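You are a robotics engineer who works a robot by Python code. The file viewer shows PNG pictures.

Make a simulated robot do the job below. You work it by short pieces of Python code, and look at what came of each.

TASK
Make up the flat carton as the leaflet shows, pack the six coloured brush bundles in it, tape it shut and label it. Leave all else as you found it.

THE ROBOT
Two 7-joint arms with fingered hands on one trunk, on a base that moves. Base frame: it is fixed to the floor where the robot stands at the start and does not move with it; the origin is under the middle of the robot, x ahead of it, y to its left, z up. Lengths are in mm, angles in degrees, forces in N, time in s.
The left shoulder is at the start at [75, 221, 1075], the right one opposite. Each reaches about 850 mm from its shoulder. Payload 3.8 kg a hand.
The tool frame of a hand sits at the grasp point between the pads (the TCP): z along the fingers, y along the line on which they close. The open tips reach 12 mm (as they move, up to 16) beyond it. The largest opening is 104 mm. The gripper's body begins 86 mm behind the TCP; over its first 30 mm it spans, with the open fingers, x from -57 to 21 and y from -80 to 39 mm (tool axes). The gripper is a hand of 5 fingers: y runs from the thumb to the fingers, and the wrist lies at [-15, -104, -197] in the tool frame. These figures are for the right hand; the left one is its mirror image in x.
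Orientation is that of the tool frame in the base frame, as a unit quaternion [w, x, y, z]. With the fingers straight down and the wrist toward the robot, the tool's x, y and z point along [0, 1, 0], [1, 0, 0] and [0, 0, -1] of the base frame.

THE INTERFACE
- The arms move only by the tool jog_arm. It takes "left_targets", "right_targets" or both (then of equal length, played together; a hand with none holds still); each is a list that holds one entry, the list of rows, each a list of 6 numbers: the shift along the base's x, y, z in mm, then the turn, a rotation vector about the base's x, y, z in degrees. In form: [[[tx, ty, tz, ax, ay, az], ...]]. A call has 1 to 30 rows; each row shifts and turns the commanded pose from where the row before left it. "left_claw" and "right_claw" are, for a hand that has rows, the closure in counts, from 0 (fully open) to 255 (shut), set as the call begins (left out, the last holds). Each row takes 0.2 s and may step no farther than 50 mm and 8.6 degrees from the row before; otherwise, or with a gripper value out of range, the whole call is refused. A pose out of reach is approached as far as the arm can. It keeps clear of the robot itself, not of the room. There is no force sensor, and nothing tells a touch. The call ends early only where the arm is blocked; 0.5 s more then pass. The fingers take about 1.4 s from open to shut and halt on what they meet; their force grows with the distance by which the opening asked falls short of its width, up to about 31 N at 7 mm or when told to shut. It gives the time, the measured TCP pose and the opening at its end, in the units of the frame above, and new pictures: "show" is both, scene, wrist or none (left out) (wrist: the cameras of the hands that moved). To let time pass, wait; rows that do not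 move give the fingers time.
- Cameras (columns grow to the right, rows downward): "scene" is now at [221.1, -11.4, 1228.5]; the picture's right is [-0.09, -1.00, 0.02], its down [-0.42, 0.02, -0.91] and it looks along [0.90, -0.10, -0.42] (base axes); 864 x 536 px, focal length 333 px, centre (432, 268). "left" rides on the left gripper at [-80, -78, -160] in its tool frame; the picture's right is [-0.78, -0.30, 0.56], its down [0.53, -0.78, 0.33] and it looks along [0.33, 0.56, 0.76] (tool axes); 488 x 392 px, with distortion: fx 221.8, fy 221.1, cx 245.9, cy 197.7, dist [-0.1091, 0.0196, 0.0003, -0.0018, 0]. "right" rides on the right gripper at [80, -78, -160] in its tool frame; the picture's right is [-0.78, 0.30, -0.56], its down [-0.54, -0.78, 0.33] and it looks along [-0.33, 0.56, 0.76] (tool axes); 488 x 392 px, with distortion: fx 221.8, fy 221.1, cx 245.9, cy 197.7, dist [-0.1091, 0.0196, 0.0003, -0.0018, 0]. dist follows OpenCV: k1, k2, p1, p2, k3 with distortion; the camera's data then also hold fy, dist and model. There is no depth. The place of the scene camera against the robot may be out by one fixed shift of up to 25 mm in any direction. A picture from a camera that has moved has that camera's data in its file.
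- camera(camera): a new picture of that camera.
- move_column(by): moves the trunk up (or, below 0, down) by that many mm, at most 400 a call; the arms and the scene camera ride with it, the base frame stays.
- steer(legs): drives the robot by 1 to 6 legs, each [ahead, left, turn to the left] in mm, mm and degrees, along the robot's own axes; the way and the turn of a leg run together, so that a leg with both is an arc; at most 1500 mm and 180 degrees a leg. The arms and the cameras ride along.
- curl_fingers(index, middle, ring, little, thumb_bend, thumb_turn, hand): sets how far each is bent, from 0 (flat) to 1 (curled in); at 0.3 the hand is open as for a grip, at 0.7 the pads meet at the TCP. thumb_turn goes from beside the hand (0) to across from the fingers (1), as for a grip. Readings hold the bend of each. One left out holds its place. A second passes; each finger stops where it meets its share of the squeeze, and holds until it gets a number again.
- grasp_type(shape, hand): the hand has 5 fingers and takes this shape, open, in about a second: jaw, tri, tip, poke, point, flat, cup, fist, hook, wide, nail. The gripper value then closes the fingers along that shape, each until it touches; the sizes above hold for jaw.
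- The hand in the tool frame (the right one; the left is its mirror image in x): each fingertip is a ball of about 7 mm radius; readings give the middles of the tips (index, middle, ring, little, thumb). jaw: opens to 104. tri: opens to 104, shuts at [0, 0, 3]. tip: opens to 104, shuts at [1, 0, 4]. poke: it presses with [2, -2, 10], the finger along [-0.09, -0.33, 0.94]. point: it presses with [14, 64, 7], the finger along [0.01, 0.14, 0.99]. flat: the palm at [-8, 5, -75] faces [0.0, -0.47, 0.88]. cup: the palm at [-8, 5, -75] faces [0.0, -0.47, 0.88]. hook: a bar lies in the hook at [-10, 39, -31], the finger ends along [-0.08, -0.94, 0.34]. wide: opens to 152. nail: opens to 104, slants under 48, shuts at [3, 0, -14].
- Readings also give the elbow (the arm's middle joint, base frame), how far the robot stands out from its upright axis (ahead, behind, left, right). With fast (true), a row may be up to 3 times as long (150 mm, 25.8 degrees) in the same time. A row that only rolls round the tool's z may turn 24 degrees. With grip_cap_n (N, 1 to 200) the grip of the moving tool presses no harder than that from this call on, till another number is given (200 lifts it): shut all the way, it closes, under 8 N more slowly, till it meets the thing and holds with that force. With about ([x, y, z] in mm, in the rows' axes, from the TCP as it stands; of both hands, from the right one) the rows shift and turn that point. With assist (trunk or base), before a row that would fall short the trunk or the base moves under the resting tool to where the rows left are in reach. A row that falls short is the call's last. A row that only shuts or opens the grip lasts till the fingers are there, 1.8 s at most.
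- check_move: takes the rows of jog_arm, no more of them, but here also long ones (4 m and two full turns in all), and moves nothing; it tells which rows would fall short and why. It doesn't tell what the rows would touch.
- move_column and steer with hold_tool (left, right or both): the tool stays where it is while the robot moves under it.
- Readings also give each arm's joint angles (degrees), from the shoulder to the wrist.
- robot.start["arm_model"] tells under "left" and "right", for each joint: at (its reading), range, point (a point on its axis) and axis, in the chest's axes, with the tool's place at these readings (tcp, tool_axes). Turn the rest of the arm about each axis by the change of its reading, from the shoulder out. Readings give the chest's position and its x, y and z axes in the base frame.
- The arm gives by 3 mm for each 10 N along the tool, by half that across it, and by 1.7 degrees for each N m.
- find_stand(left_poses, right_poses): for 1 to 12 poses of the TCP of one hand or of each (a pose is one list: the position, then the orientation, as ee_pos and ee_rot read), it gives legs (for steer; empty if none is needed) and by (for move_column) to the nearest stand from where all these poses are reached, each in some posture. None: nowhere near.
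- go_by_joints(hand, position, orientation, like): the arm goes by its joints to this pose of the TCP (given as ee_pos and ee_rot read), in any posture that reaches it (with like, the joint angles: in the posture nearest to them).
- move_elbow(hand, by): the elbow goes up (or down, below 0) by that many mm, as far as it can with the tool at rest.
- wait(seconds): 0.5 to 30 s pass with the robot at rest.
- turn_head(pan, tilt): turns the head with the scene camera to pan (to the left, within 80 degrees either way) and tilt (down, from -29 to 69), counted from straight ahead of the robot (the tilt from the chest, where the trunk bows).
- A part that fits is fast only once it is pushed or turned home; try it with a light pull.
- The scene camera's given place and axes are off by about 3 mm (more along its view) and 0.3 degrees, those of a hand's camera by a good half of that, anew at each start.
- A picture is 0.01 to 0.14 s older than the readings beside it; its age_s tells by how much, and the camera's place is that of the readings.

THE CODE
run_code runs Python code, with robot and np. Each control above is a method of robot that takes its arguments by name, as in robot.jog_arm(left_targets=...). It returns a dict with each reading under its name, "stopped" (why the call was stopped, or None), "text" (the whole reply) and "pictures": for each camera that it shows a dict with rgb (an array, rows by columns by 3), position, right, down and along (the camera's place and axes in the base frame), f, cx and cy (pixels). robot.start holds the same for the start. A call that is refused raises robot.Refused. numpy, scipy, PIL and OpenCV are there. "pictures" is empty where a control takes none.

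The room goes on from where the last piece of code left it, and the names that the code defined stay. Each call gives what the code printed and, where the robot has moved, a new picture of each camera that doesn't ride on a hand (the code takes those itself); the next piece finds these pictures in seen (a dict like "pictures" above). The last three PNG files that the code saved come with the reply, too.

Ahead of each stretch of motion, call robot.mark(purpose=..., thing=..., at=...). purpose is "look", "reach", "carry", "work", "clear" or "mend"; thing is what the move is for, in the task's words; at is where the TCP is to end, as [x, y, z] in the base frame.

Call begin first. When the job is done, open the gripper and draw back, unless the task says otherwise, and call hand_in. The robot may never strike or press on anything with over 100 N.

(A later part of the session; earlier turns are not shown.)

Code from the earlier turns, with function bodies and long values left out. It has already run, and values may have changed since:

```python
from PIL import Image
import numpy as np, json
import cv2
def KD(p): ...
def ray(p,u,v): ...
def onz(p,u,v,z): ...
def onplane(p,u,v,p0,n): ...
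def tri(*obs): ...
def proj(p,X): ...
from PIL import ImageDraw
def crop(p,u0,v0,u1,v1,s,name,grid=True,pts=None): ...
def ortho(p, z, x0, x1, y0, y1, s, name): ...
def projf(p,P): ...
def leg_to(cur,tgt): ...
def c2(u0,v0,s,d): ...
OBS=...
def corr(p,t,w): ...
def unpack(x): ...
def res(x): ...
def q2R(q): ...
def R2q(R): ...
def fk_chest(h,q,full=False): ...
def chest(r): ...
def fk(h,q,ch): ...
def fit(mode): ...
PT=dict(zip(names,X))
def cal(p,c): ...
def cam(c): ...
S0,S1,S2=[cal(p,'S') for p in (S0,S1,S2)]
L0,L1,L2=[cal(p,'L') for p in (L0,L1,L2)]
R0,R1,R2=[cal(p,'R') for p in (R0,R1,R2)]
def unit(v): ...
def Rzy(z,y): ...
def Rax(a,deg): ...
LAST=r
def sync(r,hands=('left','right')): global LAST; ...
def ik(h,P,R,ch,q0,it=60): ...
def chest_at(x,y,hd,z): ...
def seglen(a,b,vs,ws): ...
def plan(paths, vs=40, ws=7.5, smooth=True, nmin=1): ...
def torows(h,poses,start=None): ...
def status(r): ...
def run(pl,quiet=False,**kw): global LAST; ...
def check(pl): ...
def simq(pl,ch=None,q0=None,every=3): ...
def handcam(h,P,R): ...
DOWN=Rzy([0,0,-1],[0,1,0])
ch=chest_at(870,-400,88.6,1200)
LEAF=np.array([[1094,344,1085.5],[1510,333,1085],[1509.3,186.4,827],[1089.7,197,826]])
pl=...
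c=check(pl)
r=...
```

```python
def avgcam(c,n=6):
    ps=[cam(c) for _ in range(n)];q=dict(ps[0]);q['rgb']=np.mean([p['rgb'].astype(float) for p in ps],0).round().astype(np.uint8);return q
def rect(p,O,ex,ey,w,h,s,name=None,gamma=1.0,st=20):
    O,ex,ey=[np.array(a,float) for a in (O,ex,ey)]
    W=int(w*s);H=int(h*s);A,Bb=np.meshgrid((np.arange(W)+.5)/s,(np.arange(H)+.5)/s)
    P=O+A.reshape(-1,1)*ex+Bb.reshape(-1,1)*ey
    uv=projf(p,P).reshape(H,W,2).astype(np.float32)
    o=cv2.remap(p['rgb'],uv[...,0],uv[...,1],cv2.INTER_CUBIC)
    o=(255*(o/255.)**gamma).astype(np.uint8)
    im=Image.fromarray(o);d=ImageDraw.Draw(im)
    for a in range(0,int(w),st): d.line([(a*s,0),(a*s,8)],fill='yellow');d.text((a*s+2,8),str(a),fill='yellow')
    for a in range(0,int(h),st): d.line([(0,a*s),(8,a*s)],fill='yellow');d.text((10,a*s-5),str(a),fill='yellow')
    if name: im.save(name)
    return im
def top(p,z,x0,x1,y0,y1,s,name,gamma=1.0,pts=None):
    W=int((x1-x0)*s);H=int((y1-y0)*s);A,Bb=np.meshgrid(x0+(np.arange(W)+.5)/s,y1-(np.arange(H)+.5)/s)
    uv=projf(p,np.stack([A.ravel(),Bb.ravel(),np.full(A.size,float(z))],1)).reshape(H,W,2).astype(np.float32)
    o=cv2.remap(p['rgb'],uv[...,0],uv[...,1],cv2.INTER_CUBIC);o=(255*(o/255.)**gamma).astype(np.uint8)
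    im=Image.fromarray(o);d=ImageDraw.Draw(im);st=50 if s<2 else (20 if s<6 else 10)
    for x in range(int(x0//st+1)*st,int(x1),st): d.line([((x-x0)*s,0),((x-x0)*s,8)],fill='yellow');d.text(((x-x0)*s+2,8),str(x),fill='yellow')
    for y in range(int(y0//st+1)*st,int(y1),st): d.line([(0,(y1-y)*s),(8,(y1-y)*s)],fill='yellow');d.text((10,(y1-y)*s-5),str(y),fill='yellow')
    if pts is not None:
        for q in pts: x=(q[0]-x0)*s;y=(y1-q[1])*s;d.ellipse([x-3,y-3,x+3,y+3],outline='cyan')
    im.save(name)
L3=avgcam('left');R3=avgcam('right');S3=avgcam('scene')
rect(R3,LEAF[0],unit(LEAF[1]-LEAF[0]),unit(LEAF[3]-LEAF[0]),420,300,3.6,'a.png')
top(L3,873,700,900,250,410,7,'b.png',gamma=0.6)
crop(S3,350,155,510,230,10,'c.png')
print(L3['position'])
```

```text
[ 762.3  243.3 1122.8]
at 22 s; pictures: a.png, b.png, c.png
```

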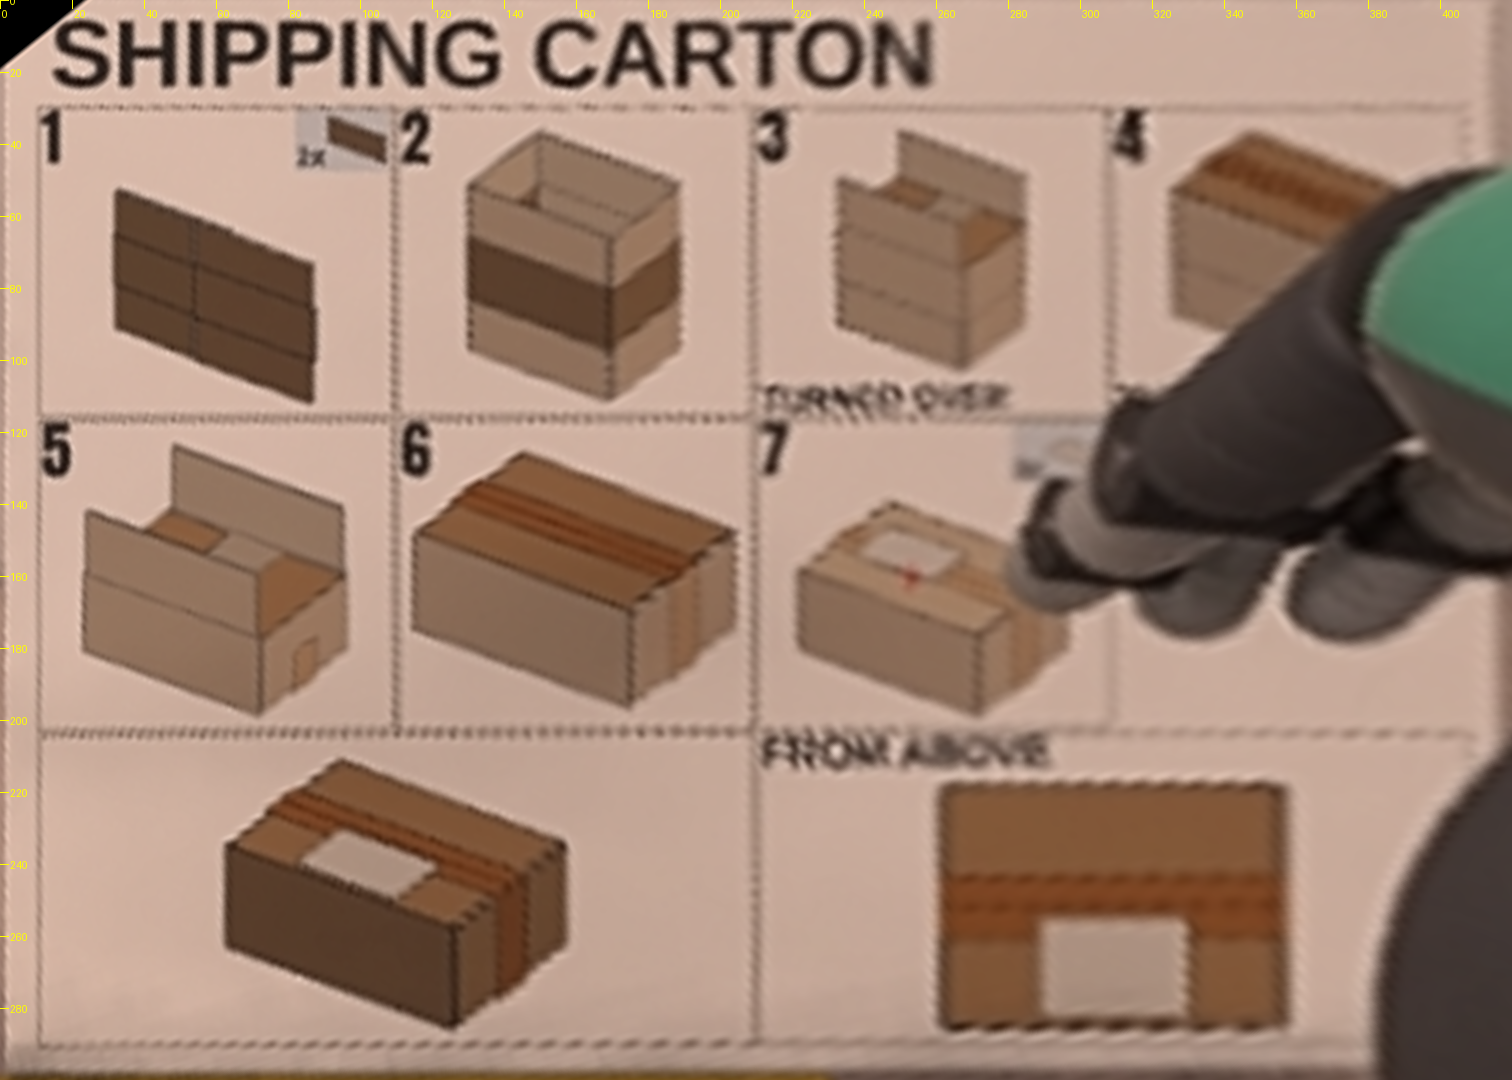

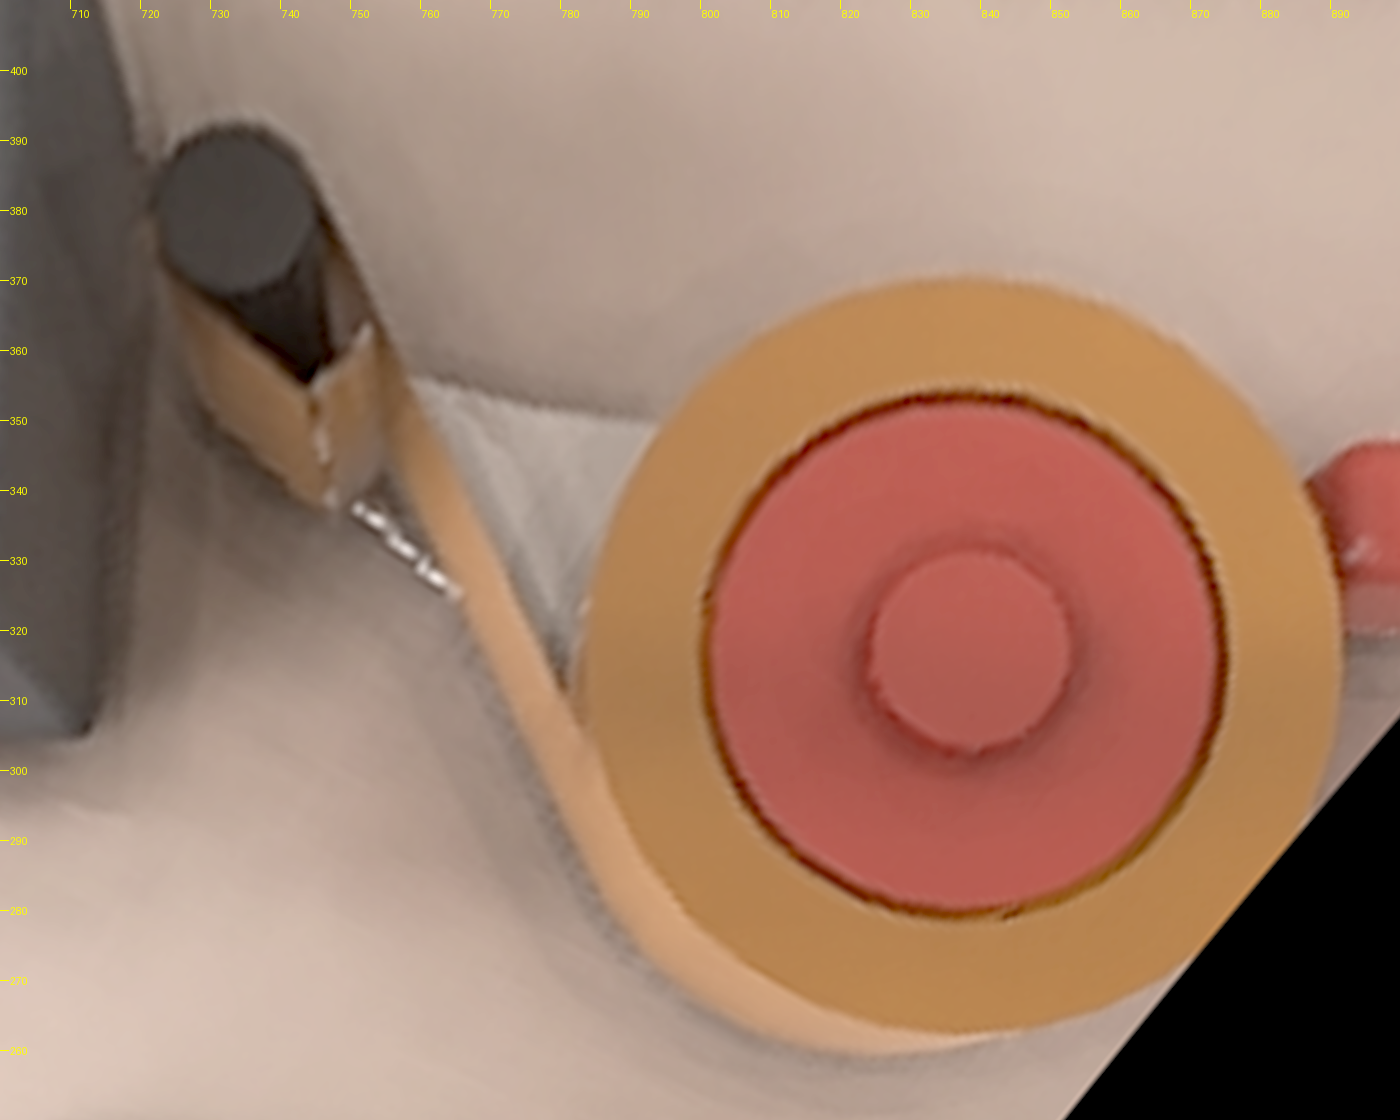

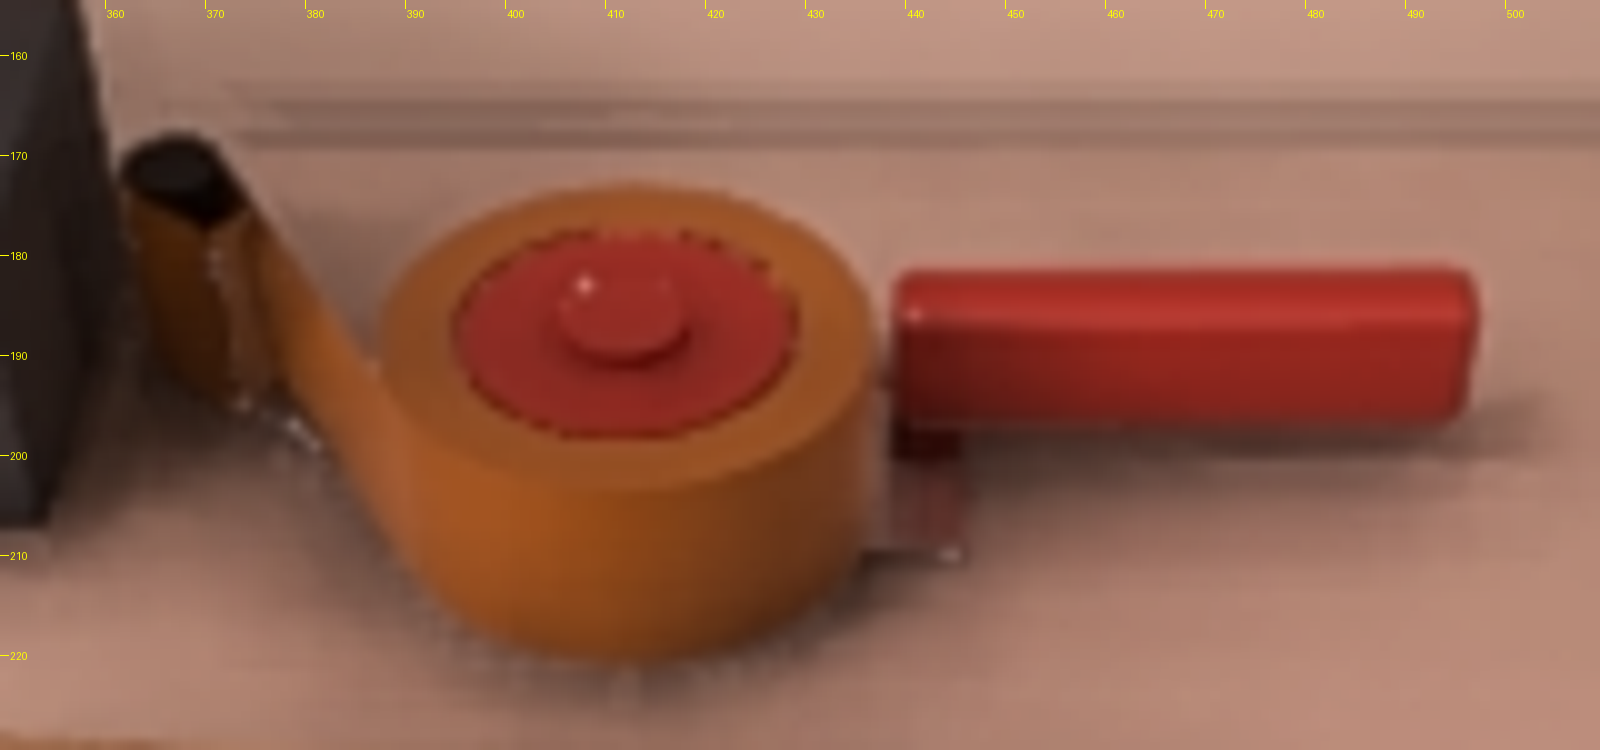

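```python
ZT=821.0
Z=np.array([0,0,1.])
FT=unit([0,.88,.47]);NT=unit([0,-.47,.88])
def Rfn(f,n):
    f=unit(f);n=np.array(n,float);n=unit(n-f*(n@f))
    return Rzy(FT[2]*f+NT[2]*n,FT[1]*f+NT[1]*n)
def at(pt_tool,Pw,R): return (np.array(Pw,float)-R.apply(pt_tool),R)
U=unit((PT['NR']-PT['NL']+PT['FR']-PT['FL'])*[1,1,0]);V=np.cross(Z,U)
E0=(PT['FL']+PT['NL'])/2-3*U;E0[2]=ZT;print(U,E0,E0+440*U)
def Rwall(h,lean,u=None):
    # flat hand, fingers down, palm to the carton; lean>0: wrist leans outward
    u=U if u is None else u;s=1 if h=='left' else -1;a=np.radians(lean)
    return Rfn(-Z*np.cos(a)+s*u*np.sin(a),s*u*np.cos(a)+Z*np.sin(a))
TIPF={'left':np.array([11,106,-19.]),'right':np.array([-11,106,-19.])}
pl=plan({'left':[at(TIPF['left'],E0-25*U+110*Z,Rwall('left',12))],'right':[at(TIPF['right'],E0+455*U+110*Z,Rwall('right',20))]})
check(pl);simq(pl)
```

```text
[ 1.  -0.2  0. ] [669.8 101.6 821. ] [1104.4   32.8  821. ]
17 rows; every row is in reach
left fingertips at the last pose, as now bent (base frame): [[681.0, 117.0, 969.0], [679.0, 100.0, 968.0], [672.0, 84.0, 968.0], [653.0, 72.0, 976.0], [712.0, 106.0, 1082.0]]
right fingertips at the last pose, as now bent (base frame): [[1094.0, 51.0, 974.0], [1090.0, 34.0, 973.0], [1092.0, 17.0, 974.0], [1108.0, -1.0, 978.0], [1078.0, 48.0, 1090.0]]
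left 0 [ 69  18 -36  52  33 -73  22] 0.0 elb [ 590. -100. 1106.]
left 3 [ 69  19 -32  55  36 -86  34] 0.0 elb [ 584. -101. 1106.]
left 6 [ 67  20 -27  58  40 -98  47] 0.0 elb [ 577. -106. 1100.]
left 9 [  63   21  -19   63   45 -108   61] 0.0 elb [ 568. -116. 1085.]
left 12 [  58   27  -18   70   60 -113   81] 0.0 elb [ 541. -135. 1070.]
left 15 [  51   33  -16   80   76 -113  102] 0.0 elb [ 511. -166. 1052.]
left 16 [  47   34  -13   83   80 -113  109] 0.0 elb [ 505. -178. 1042.]
right 0 [ 36  85 -38 132  28 -68  83] 0.0 elb [1391. -344. 1182.]
right 3 [ 42  77 -34 126  48 -79  84] 0.0 elb [1383. -318. 1156.]
right 6 [ 45  71 -31 119  64 -87  91] 0.0 elb [1374. -296. 1138.]
right 9 [ 44  67 -28 113  77 -90 100] 0.0 elb [1367. -285. 1125.]
right 12 [ 40  65 -25 108  91 -88 110] 0.0 elb [1363. -285. 1113.]
right 15 [ 33  64 -20 107 103 -82 120] 0.0 elb [1362. -297. 1099.]
right 16 [ 29  64 -18 107 107 -79 123] 0.0 elb [1361. -303. 1094.]
at 22 s; pictures: scene
```

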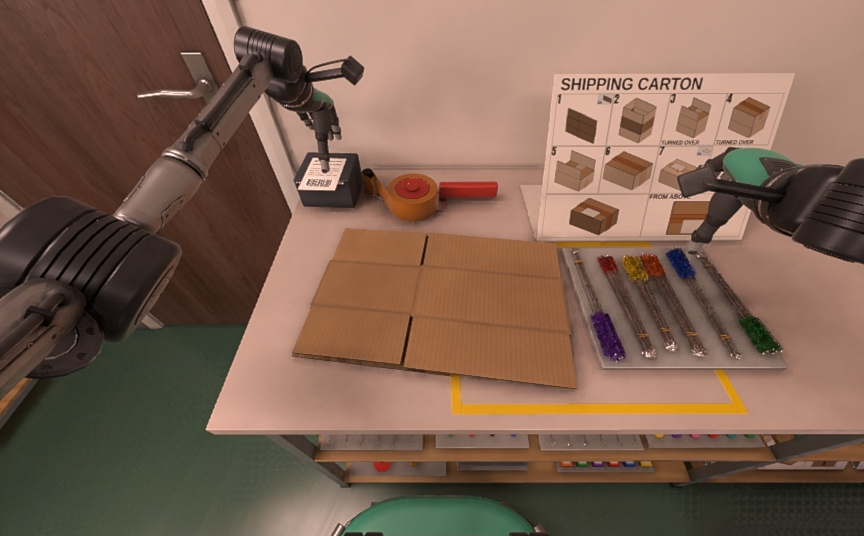

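```python
robot.mark(purpose="reach",thing="flat carton",at=[float(x) for x in pl['right'][-1][0]])
r=run(pl)
r=robot.grasp_type(shape='flat',hand='left');r=robot.grasp_type(shape='flat',hand='right');LAST=r
for h in ('left','right'): print(h,r[h+'_fingertips'],r[h+'_bend'])
def tipsw(h,r=None):
    r=r or LAST;return q2R(r[h+'_ee_rot']).apply(np.array(r[h+'_fingertips']))+np.array(r[h+'_ee_pos'])
print(tipsw('left'),tipsw('right'))
L4=cam('left');R4=cam('right')
crop(L4,0,0,488,392,2,'a.png');crop(R4,0,0,488,392,2,'b.png')
```

```text
t 26.4 stopped: None
  left [ 690.9  108.5 1024.5] err [-3.  -0.4 -3.1] [-0.2  0.  -0.1] w 104.0 bend [0.3, 0.3, 0.3, 0.3, 0.3, 0.97] q [  49   40  -20   83   87 -108  109] elb [ 484. -182. 1055.]
  right [1089.1   45.5 1032. ] err [ 1.5 -1.1 -1.3] [-0.3  0.3  0.2] w 103.6 bend [0.3, 0.3, 0.3, 0.3, 0.3, 0.97] q [ 30  65 -19 107 108 -79 123] elb [1367. -303. 1097.]
left [[-12.0, 97.1, -24.7], [9.7, 106.2, -19.1], [32.6, 98.3, -23.2], [54.2, 74.5, -33.8], [-40.0, 57.5, -47.5]] [0.0, 0.0, 0.0, 0.02, 0.7, 0.0]
right [[12.0, 94.5, -22.2], [-10.1, 100.5, -14.0], [-32.2, 91.5, -17.8], [-52.6, 70.7, -30.4], [47.2, 51.7, -44.7]] [0.0, 0.04, 0.05, 0.07, 0.73, 0.21]
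[[643.1 127.8 937.6]
 [642.6 105.9 927.4]
 [637.3  83.6 936.2]
 [630.4  62.8 962. ]
 [636.7 157.3 981.9]] [[1125.2   51.4  941.4]
 [1114.7   30.6  934.5]
 [1113.9    8.4  944.1]
 [1120.4  -13.1  966.5]
 [1146.8   84.   986.7]]
at 28 s; pictures: scene, a.png, b.png
```

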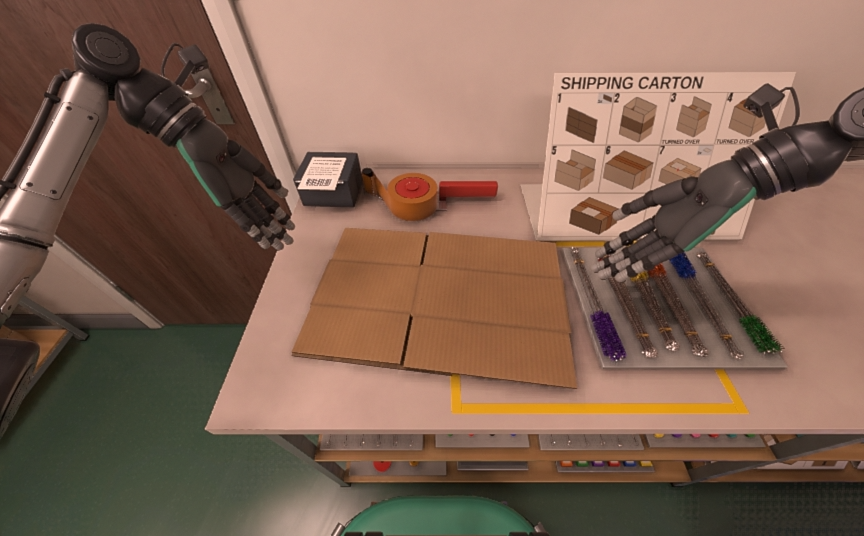

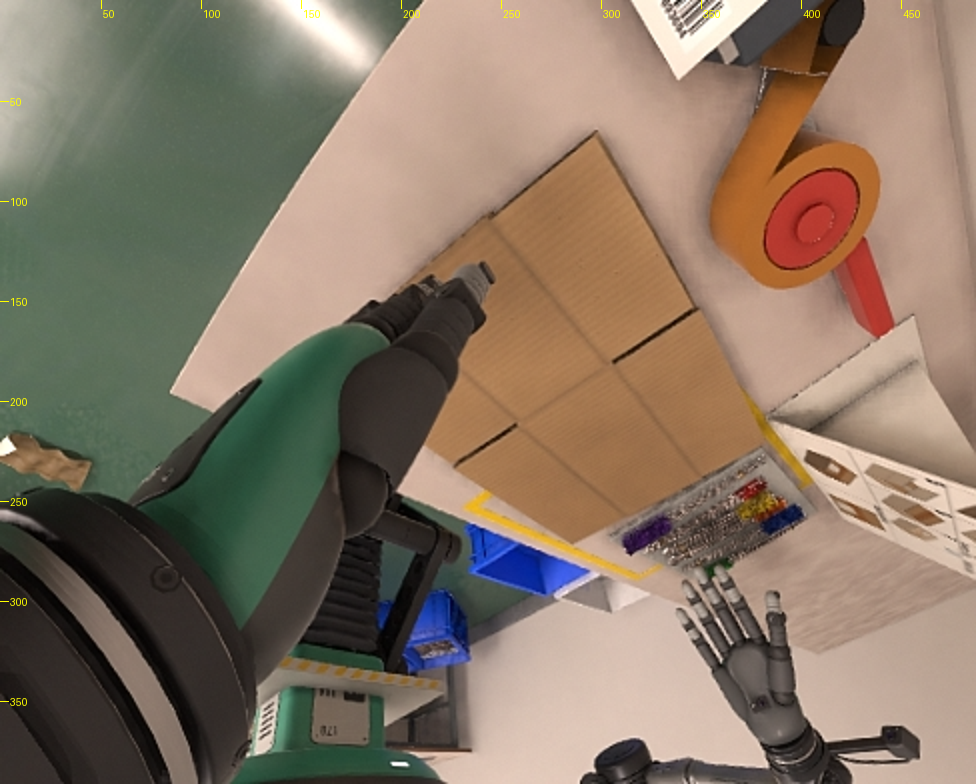

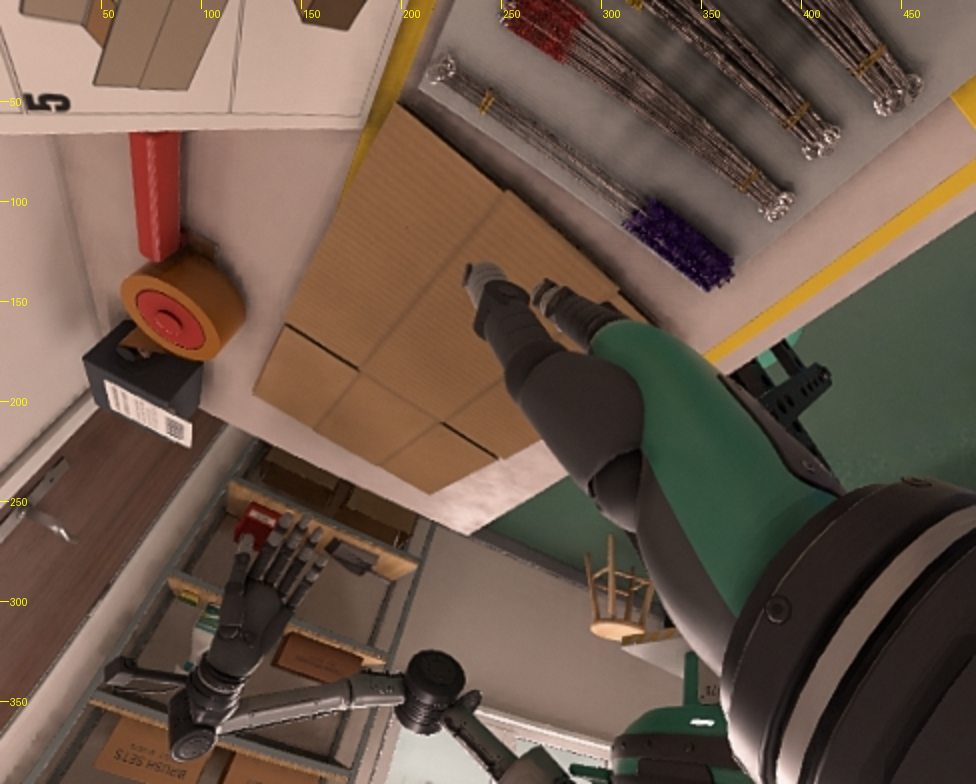

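```python
L4=avgcam('left');R4=avgcam('right');S4=avgcam('scene')
crop(L4,330,0,460,110,11,'a.png')
crop(R4,170,20,370,190,7,'b.png')
crop(L4,190,50,370,230,7,'c.png')
```

```text
at 28 s; pictures: a.png, b.png, c.png
```

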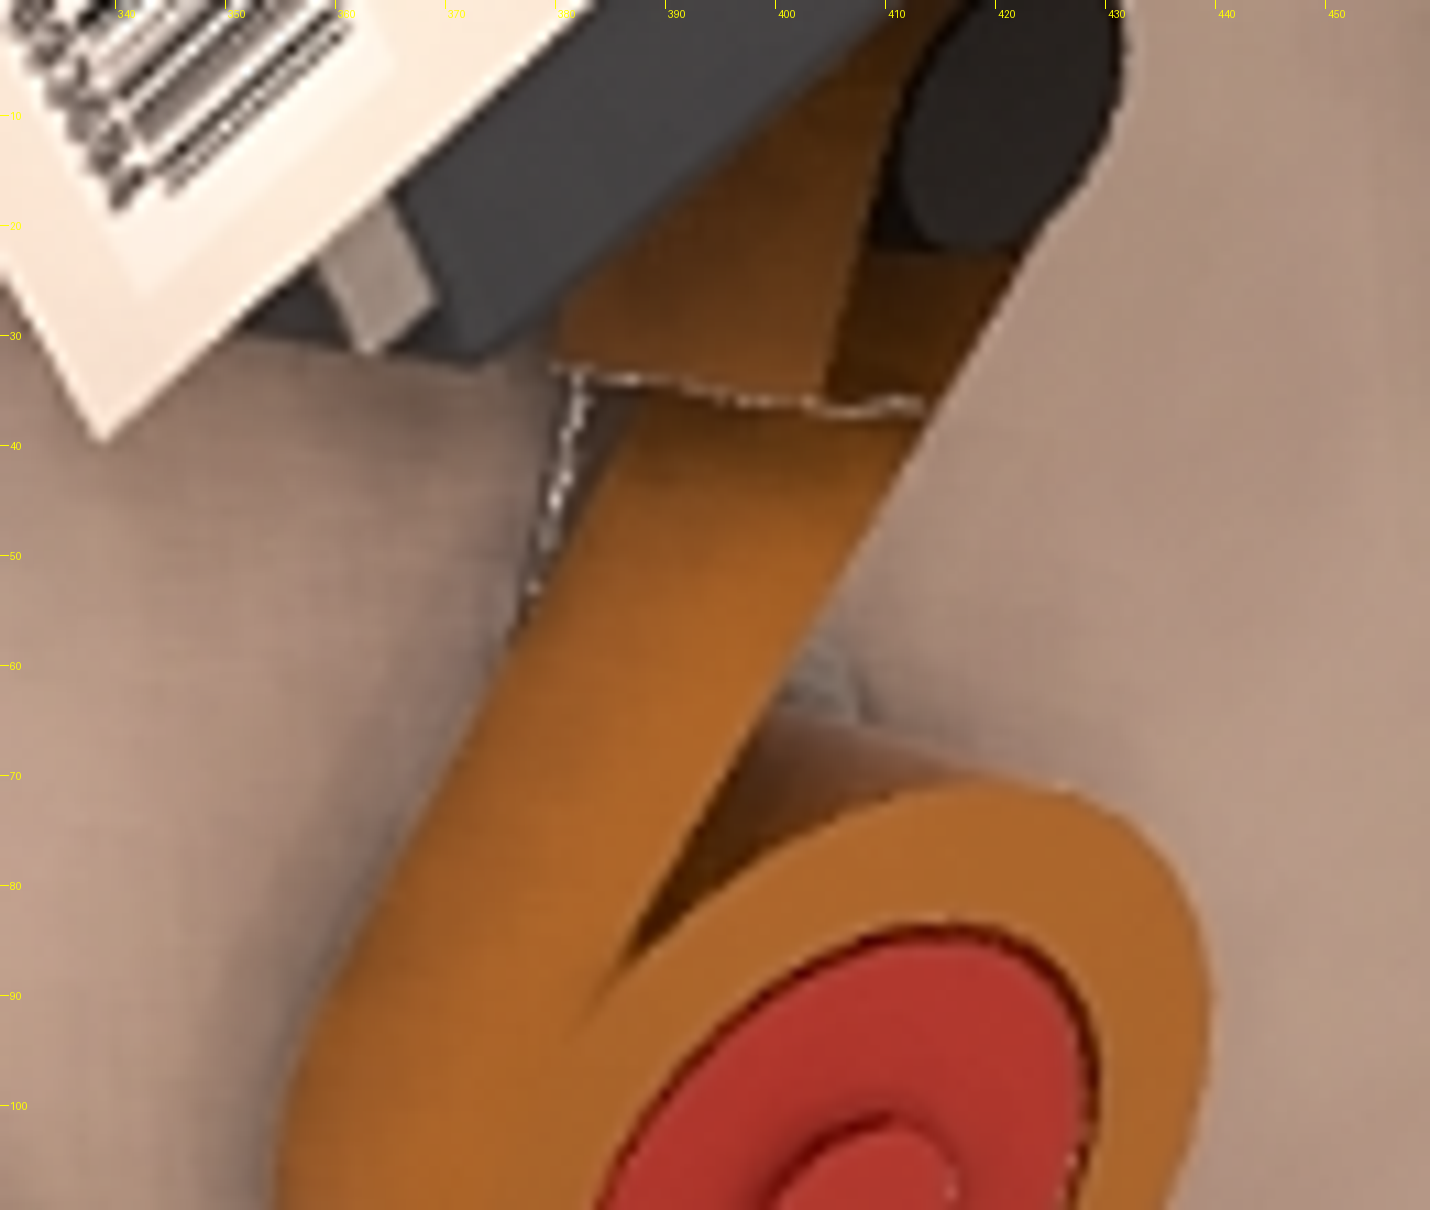

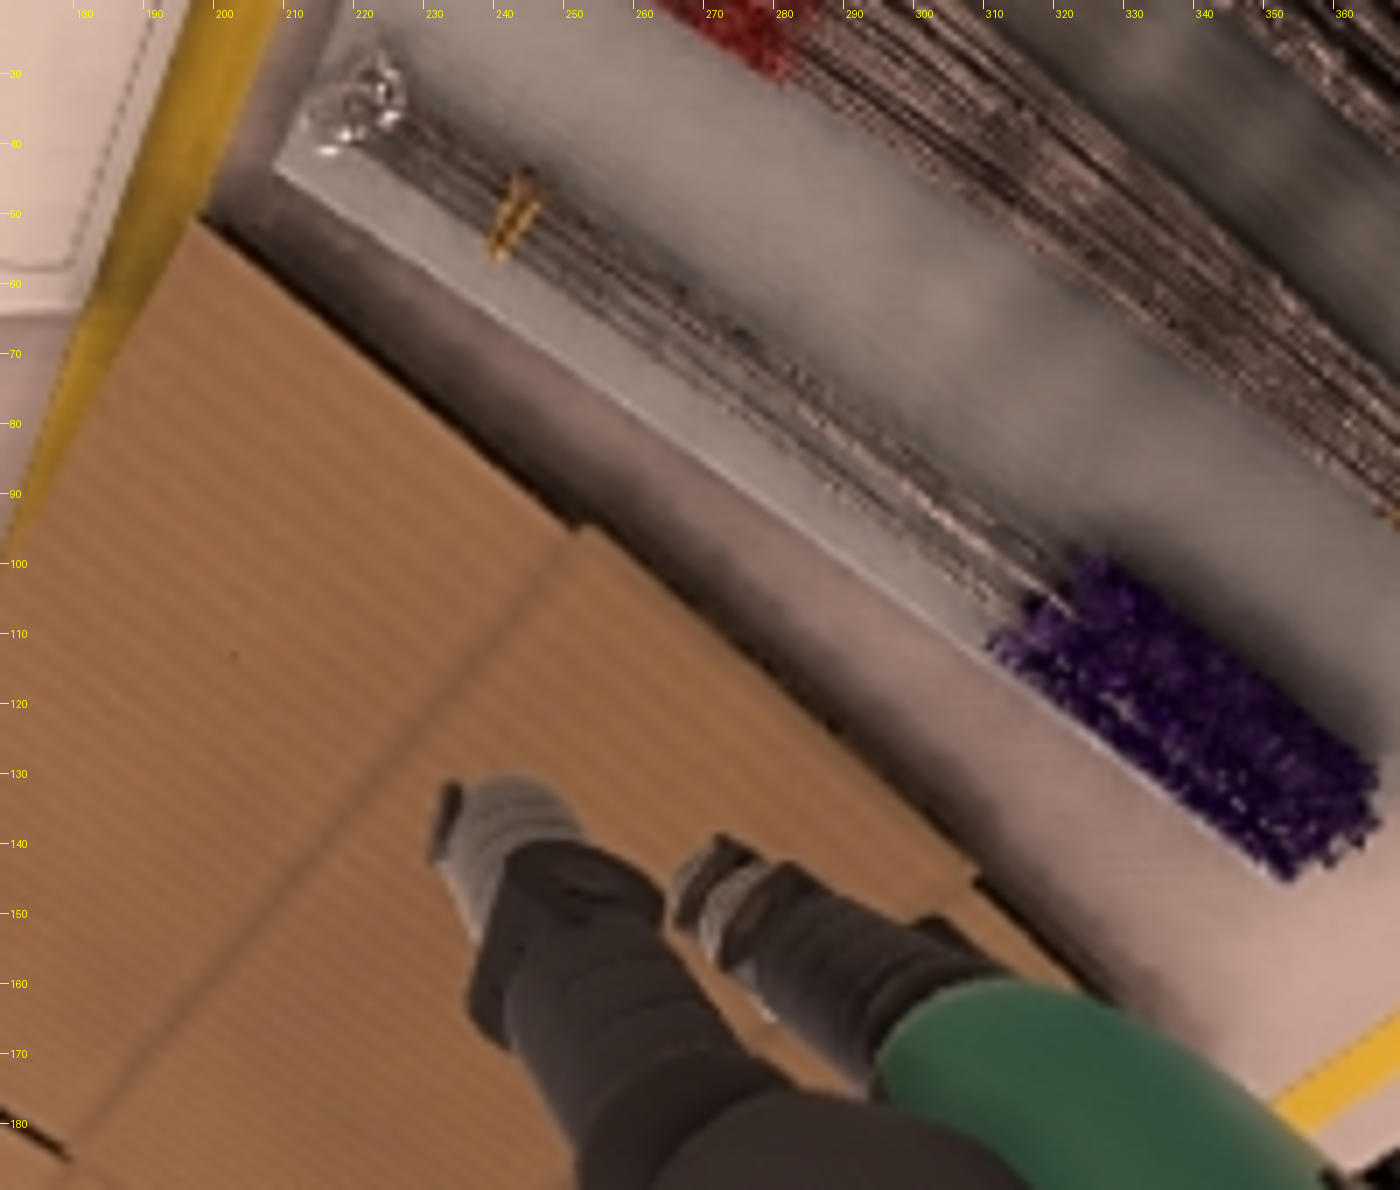

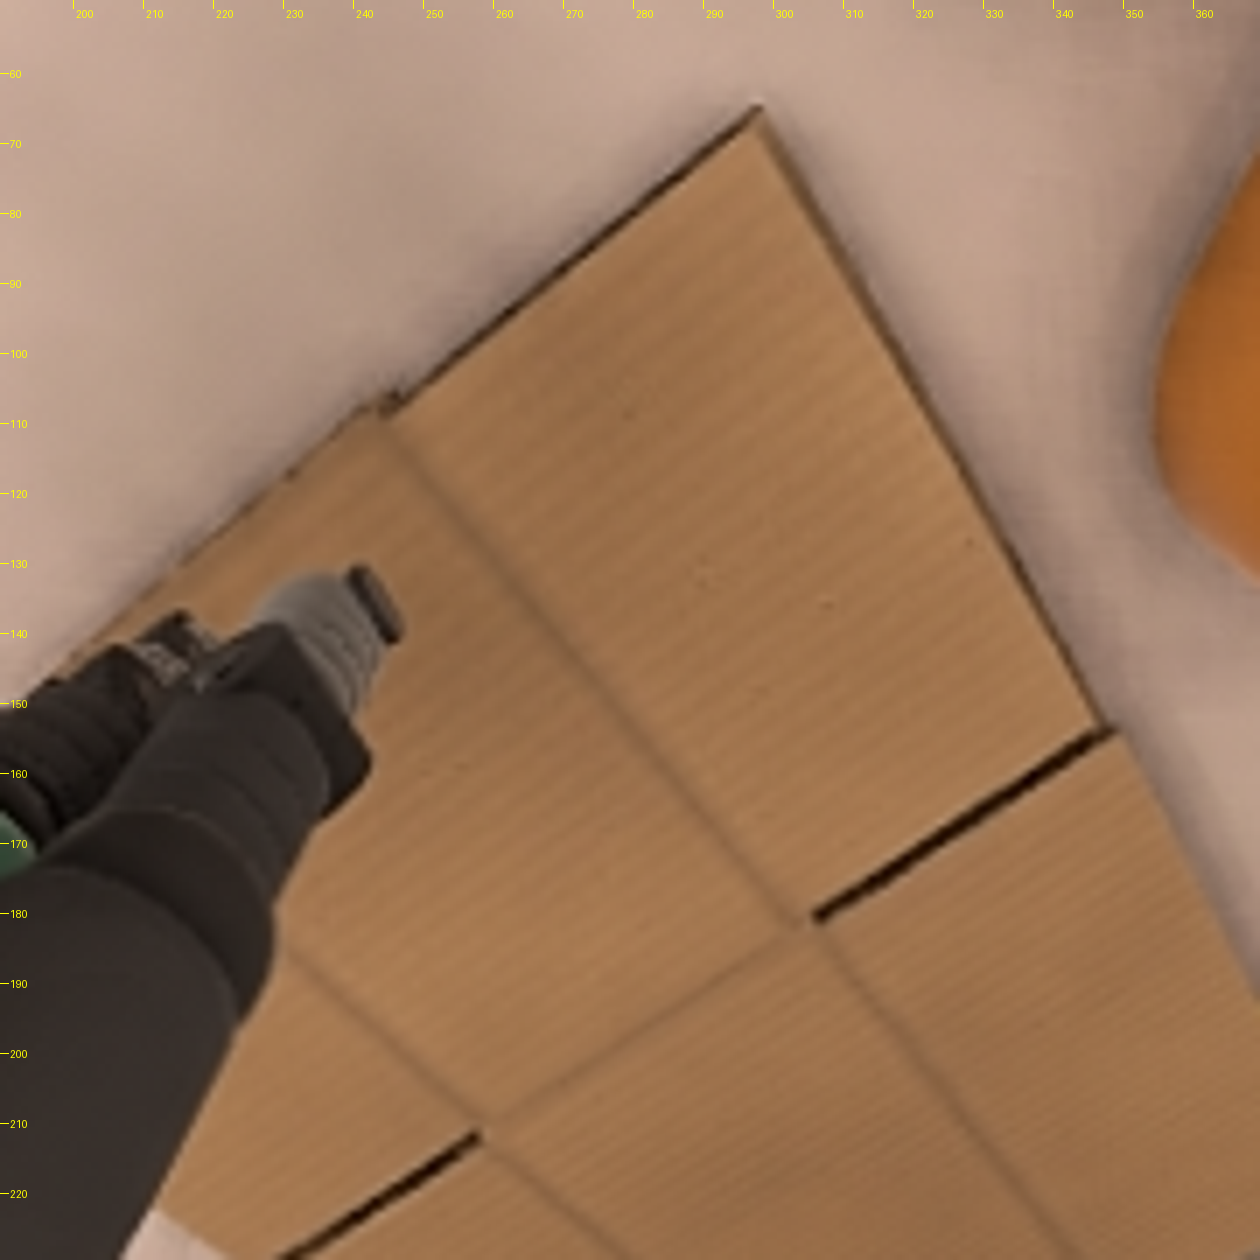

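```python
PICc=dict(S0=S0,S2=S2,L0=L0,L2=L2,R0=R0,R1=R1,R2=R2)
new={'rfn':[(R4,253.5,94.3)],'rnn':[(R4,309,143.5)],'FR':[(R4,197.5,50.7),(R3,63.5,221)],'lfn':[(L4,241.5,107)],'FL':[(L4,297.3,66.5)],'fsi':[(L4,306,180.3),(R4,179,185)],'nsi':[(L4,258,211.5)]}
for n,o in new.items():
    X,e=tri(*([(PICc[c],*OBS[c][n]) for c in OBS if n in OBS[c]]+o*3));print(n,X,e,'uv',((X-E0)@U).round(1),((X-E0)@V).round(1))
print('blade tip top',tri((L4,404.3,36.5),(L3,323.5,202.3),(S3,370.3,177.5)))
print('blade base top',tri((L4,413.5,36.5),(L3,325.7,193)))
print('blade tip bot',tri((L4,380,33),(L3,332.5,212.8),(S3,372.8,195)))
print('roller top',tri((L4,421.3,9.5),(L3,305.7,190),(S3,366.3,171)))
print('hub',tri((L4,407,110.5),(L3,421.5,181.5),(S3,411.7,185.3)))
print('table Y',tri((L4,232.5,252.5),(L2,*OBS['L2']['Y']),(R2,*OBS['R2']['Y']),(R0,*OBS['R0']['Y'])))
print('TC',tri((L4,85,196),(R4,234,267),(L0,*OBS['L0']['TC']),(R0,*OBS['R0']['TC']),(S4,206.5,429)))
```

```text
rfn [1111.3   90.4  833.7] [1.2, 1.0, 1.4, 0.5, 0.5, 0.5] uv 437.8 57.9
rnn [1094.4  -20.6  832.2] [1.4, 0.4, 1.7, 0.8, 0.8, 0.8] uv 438.5 -54.4
FR [1122.4  178.9  835.1] [1.0, 1.3, 1.5, 0.3, 0.9, 0.3, 0.9, 0.3, 0.9] uv 434.9 147.0
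lfn [675.3 154.3 825.6] [2.4, 0.9, 0.7, 3.4, 2.3, 2.3, 2.3] uv -2.8 52.9
FL [694.2 243.3 826.9] [1.0, 1.0, 0.2, 2.3, 0.8, 1.4, 1.3, 1.6, 1.6, 1.6] uv 1.9 143.8
fsi [854.4 129.9 833.5] [1.1, 0.3, 2.2, 1.3, 1.1, 1.4, 1.7, 2.4, 0.9, 2.4, 0.9, 2.4, 0.9] uv 177.9 56.8
nsi [837.3  19.4 833.1] [0.5, 0.6, 0.3, 1.3, 1.8, 1.8, 1.4, 1.4, 1.4] uv 178.2 -55.0
blade tip top (array([744.4, 353.2, 873.8]), [0.6, 0.7, 0.3])
blade base top (array([752.3, 361.6, 875.3]), [0.5, 0.5])
blade tip bot (array([743.9, 353.5, 826. ]), [1.2, 1.6, 0.8])
roller top (array([733.4, 379.9, 873.5]), [0.7, 1.0, 1.1])
hub (array([836.9, 316.6, 877.1]), [0.8, 0.9, 0.5])
table Y (array([ 896.9, -134.8,  819.9]), [4.0, 1.6, 1.7, 2.4])
TC (array([ 557.7, -147.5,  818.8]), [1.8, 0.9, 0.4, 1.0, 0.7])
at 28 s; pictures: none, as the robot has not moved
```

```python
ZT=820.0;E0[2]=ZT
TIPF={'left':np.array([10,106.2,-19.]),'right':np.array([-10,106.2,-19.])}
pl=plan({'left':[at(TIPF['left'],E0-16*U+20*Z,Rwall('left',12))],'right':[at(TIPF['right'],E0+453*U+20*Z,Rwall('right',20))]},vs=25)
c=check(pl)
if 'fall short' not in c['text']:
    r=run(pl)
    def uvz(P): P=np.atleast_2d(P)-E0;return np.stack([P@U,P@V,P[:,2]],1)
    print(uvz(tipsw('left')),uvz(tipsw('right')))
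    S=cam('scene');crop(S,230,170,680,420,3.4,'a.png')
```

```text
4 rows; every row is in reach
left fingertips at the last pose, as now bent (base frame): [[654.0, 126.0, 849.0], [653.0, 104.0, 838.0], [647.0, 83.0, 847.0], [641.0, 62.0, 873.0], [648.0, 156.0, 893.0]]
right fingertips at the last pose, as now bent (base frame): [[1122.0, 52.0, 851.0], [1113.0, 31.0, 843.0], [1111.0, 9.0, 853.0], [1118.0, -14.0, 875.0], [1144.0, 84.0, 896.0]]
t 29.7 stopped: None
  left [701.9 107.5 934.7] err [-0.8  1.  -2.1] [-0.1  0.1 -0.1] w 0.0 bend [0.0, 0.0, 0.0, 0.02, 0.7, 0.0] q [ 42  40 -25  81  84 -98 102] elb [ 484. -200. 1036.]
  right [1085.    45.7  939.9] err [-0.5 -0.3 -2.6] [-0.3  0.2  0.2] w 0.3 bend [0.0, 0.0, 0.0, 0.02, 0.32, 0.0] q [ 22  61 -22 103 103 -72 114] elb [1353. -315. 1067.]
[[-19.9  22.8  28.3]
 [-17.2   1.1  18. ]
 [-19.  -21.8  26.8]
 [-22.6 -43.3  52.7]
 [-30.8  50.9  72.6]] [[452.8  20.3  28.4]
 [452.1  -2.5  17.7]
 [456.5 -22.   25.9]
 [463.  -45.   51.1]
 [473.5  51.4  71.3]]
at 30 s; pictures: scene, a.png
```

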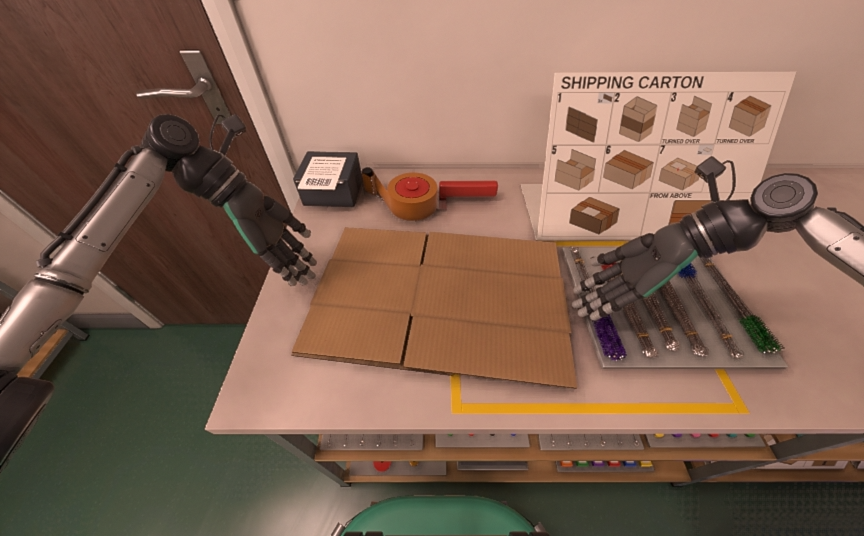

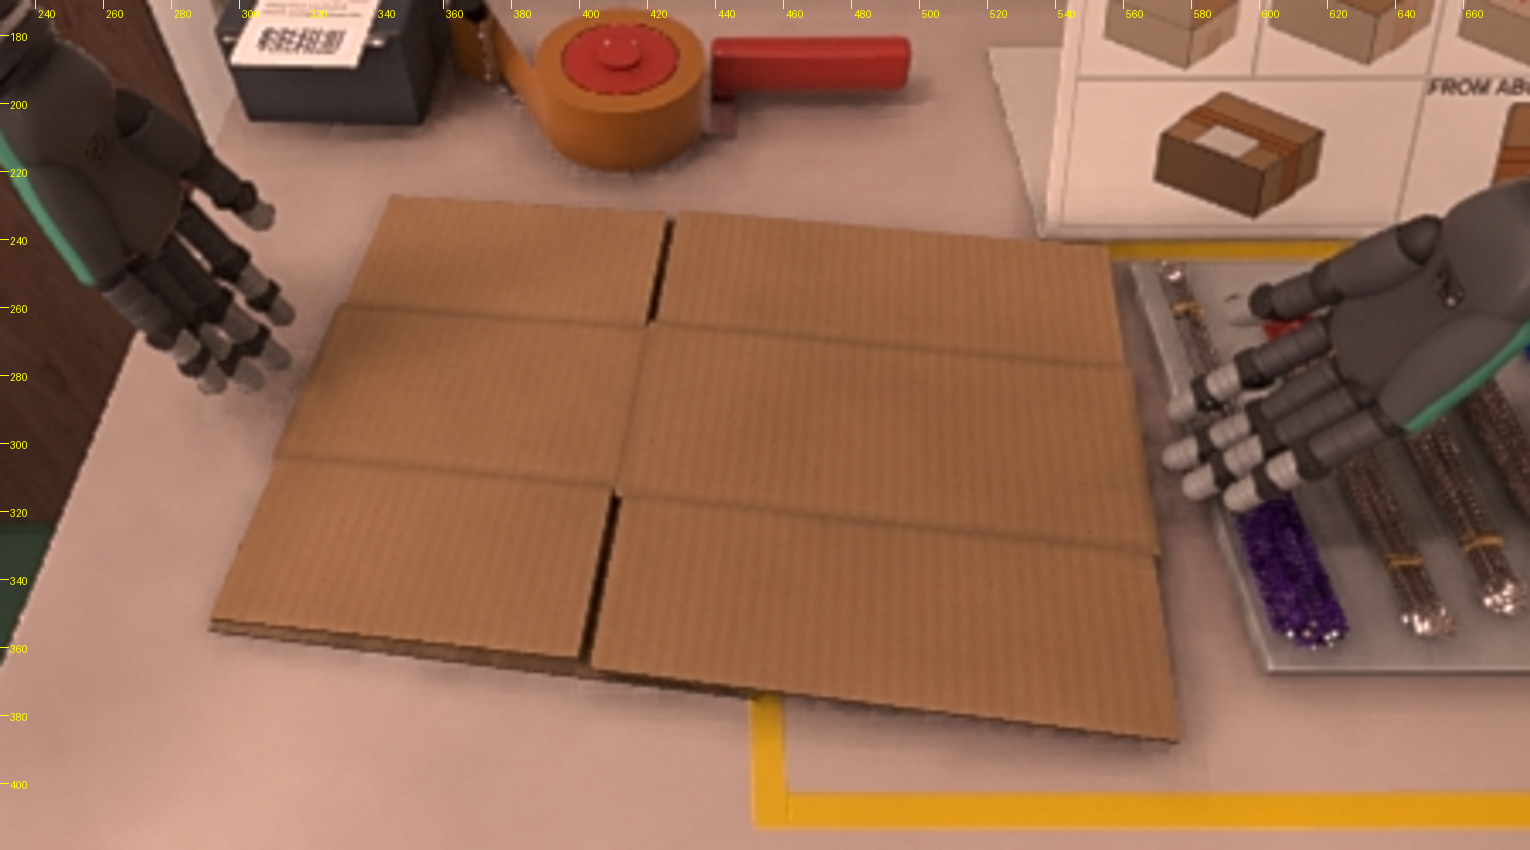

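```python
robot.mark(purpose="work",thing="flat carton",at=[1075,47,930])
def uvz(P): P=np.atleast_2d(P)-E0;return np.stack([P@U,P@V,P[:,2]],1)
def hl(u,z,lean,v=0): return at(TIPF['left'],E0+u*U+v*V+z*Z,Rwall('left',lean))
def hr(u,z,lean,v=0): return at(TIPF['right'],E0+u*U+v*V+z*Z,Rwall('right',lean))
pl=plan({'left':[hl(-15,9.5,12),hl(-12,9.5,12)],'right':[hr(452,9.5,20,2),hr(440,9.5,20,2)]},vs=6,smooth=False)
r=run(pl)
print(uvz(tipsw('left'))[1],uvz(tipsw('right'))[1])
S=cam('scene');crop(S,230,170,680,420,3.4,'a.png')
```

```text
t 31.1 stopped: None
  left [705.9 106.5 923.8] err [-0.8  0.6 -2.5] [-0.2  0.3 -0.2] w 0.0 bend [0.0, 0.0, 0.0, 0.02, 0.7, 0.0] q [ 42  40 -26  80  84 -96 101] elb [ 484. -202. 1034.]
  right [1074.    51.2  930.3] err [ 1.1  1.2 -1.7] [-0.3  0.2 -0.1] w 0.3 bend [0.0, 0.0, 0.0, 0.02, 0.7, 0.0] q [ 23  59 -24 102 100 -71 115] elb [1345. -307. 1059.]
[-13.1  -0.2   7.8] [441.    3.1   7.9]
at 31 s; pictures: scene, a.png
```

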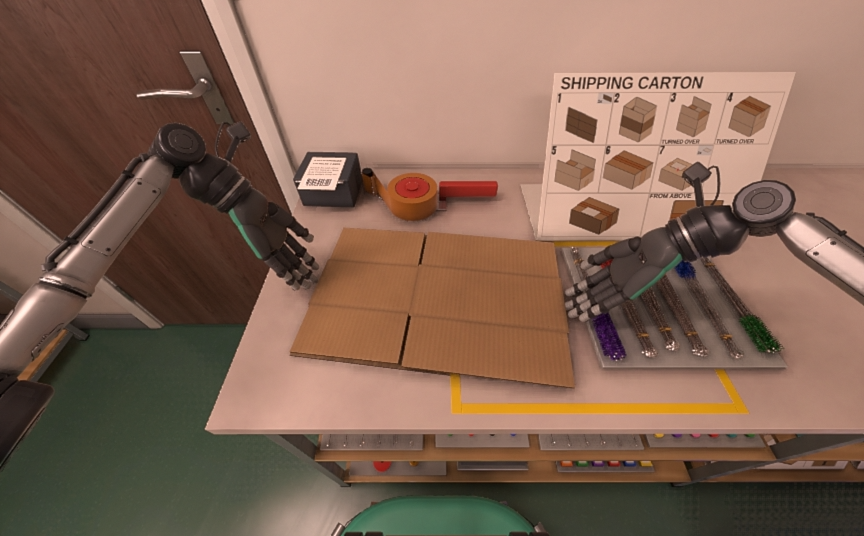

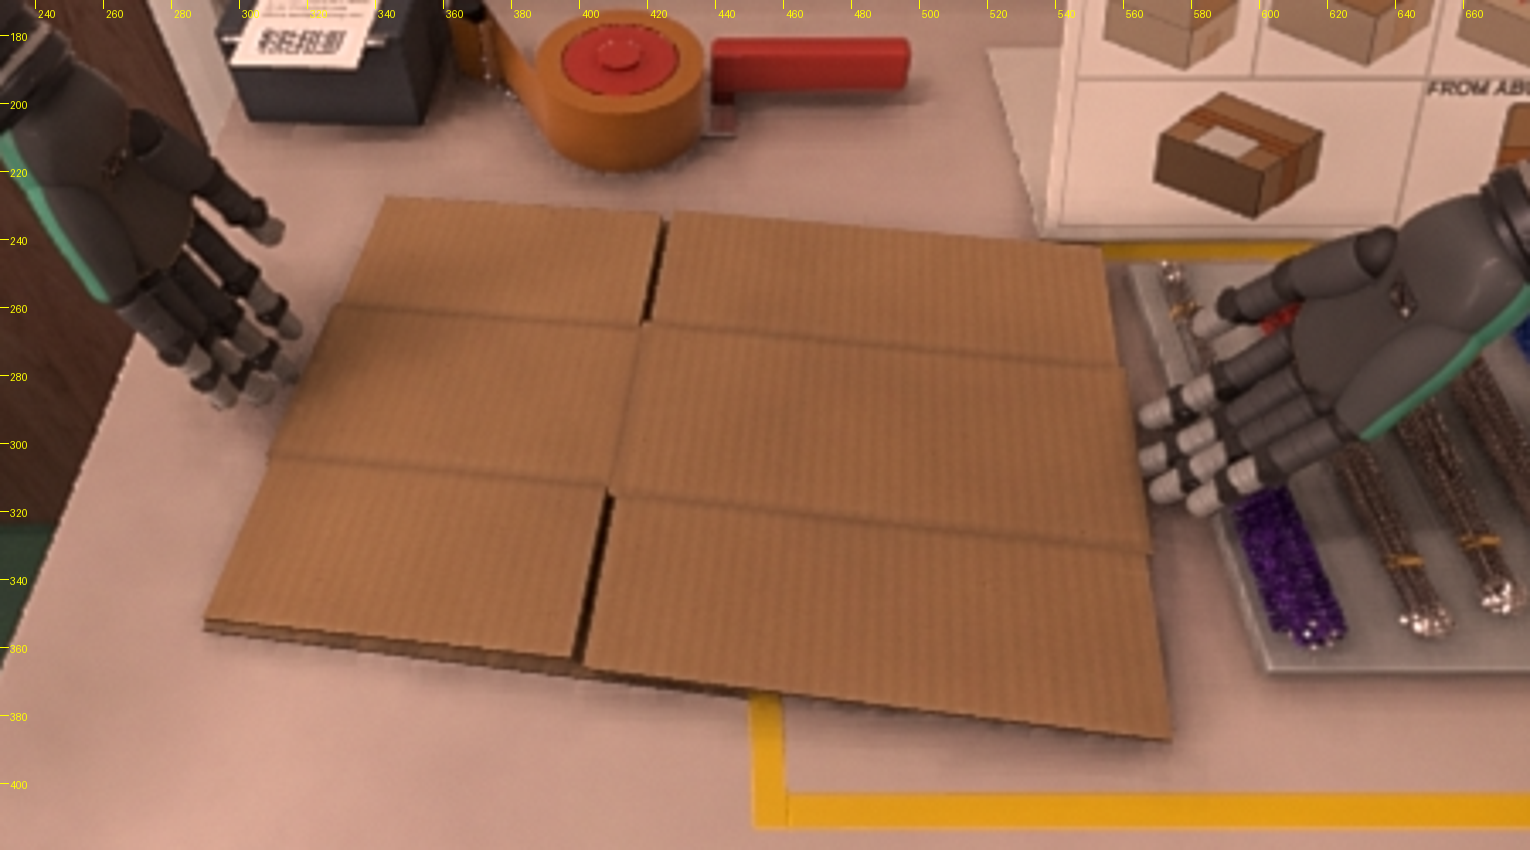

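```python
def arc(th,pre=4,marg=1.5,lean=20):
    t=np.radians(th);a=260+180*np.cos(t);b=180*np.sin(t);D=np.hypot(a,b)-pre;ph=np.arctan2(b,a)+np.radians(marg)
    return hr(-5+D*np.cos(ph)+6,3+D*np.sin(ph)-1,lean,2)
W=[hr(436,10,20,2)]+[arc(t,5,1) for t in (6,10,14,18,22,26)]
pl=plan({'right':W},vs=[4]+[9]*6)
r=run(pl)
print(uvz(tipsw('left'))[1],uvz(tipsw('right'))[1])
S=cam('scene');crop(S,230,170,680,420,3.4,'a.png')
```

```text
t 33.5 stopped: None
  left [705.5 106.7 923.5] err [-1.2  0.8 -2.8] [-0.1  0.2 -0.3] w 0.0 bend [0.0, 0.0, 0.0, 0.02, 0.7, 0.0] q [ 42  40 -26  80  84 -96 101] elb [ 484. -203. 1034.]
  right [1050.6   52.9 1007.9] err [ 0.9 -0.8 -1.8] [-0.2  0.2 -0.4] w 0.3 bend [0.0, 0.0, 0.0, 0.02, 0.7, 0.0] q [ 31  59 -23 108 101 -76 126] elb [1348. -289. 1078.]
[-13.2  -0.1   7.7] [417.1   0.9  84.8]
at 33 s; pictures: scene, a.png
```

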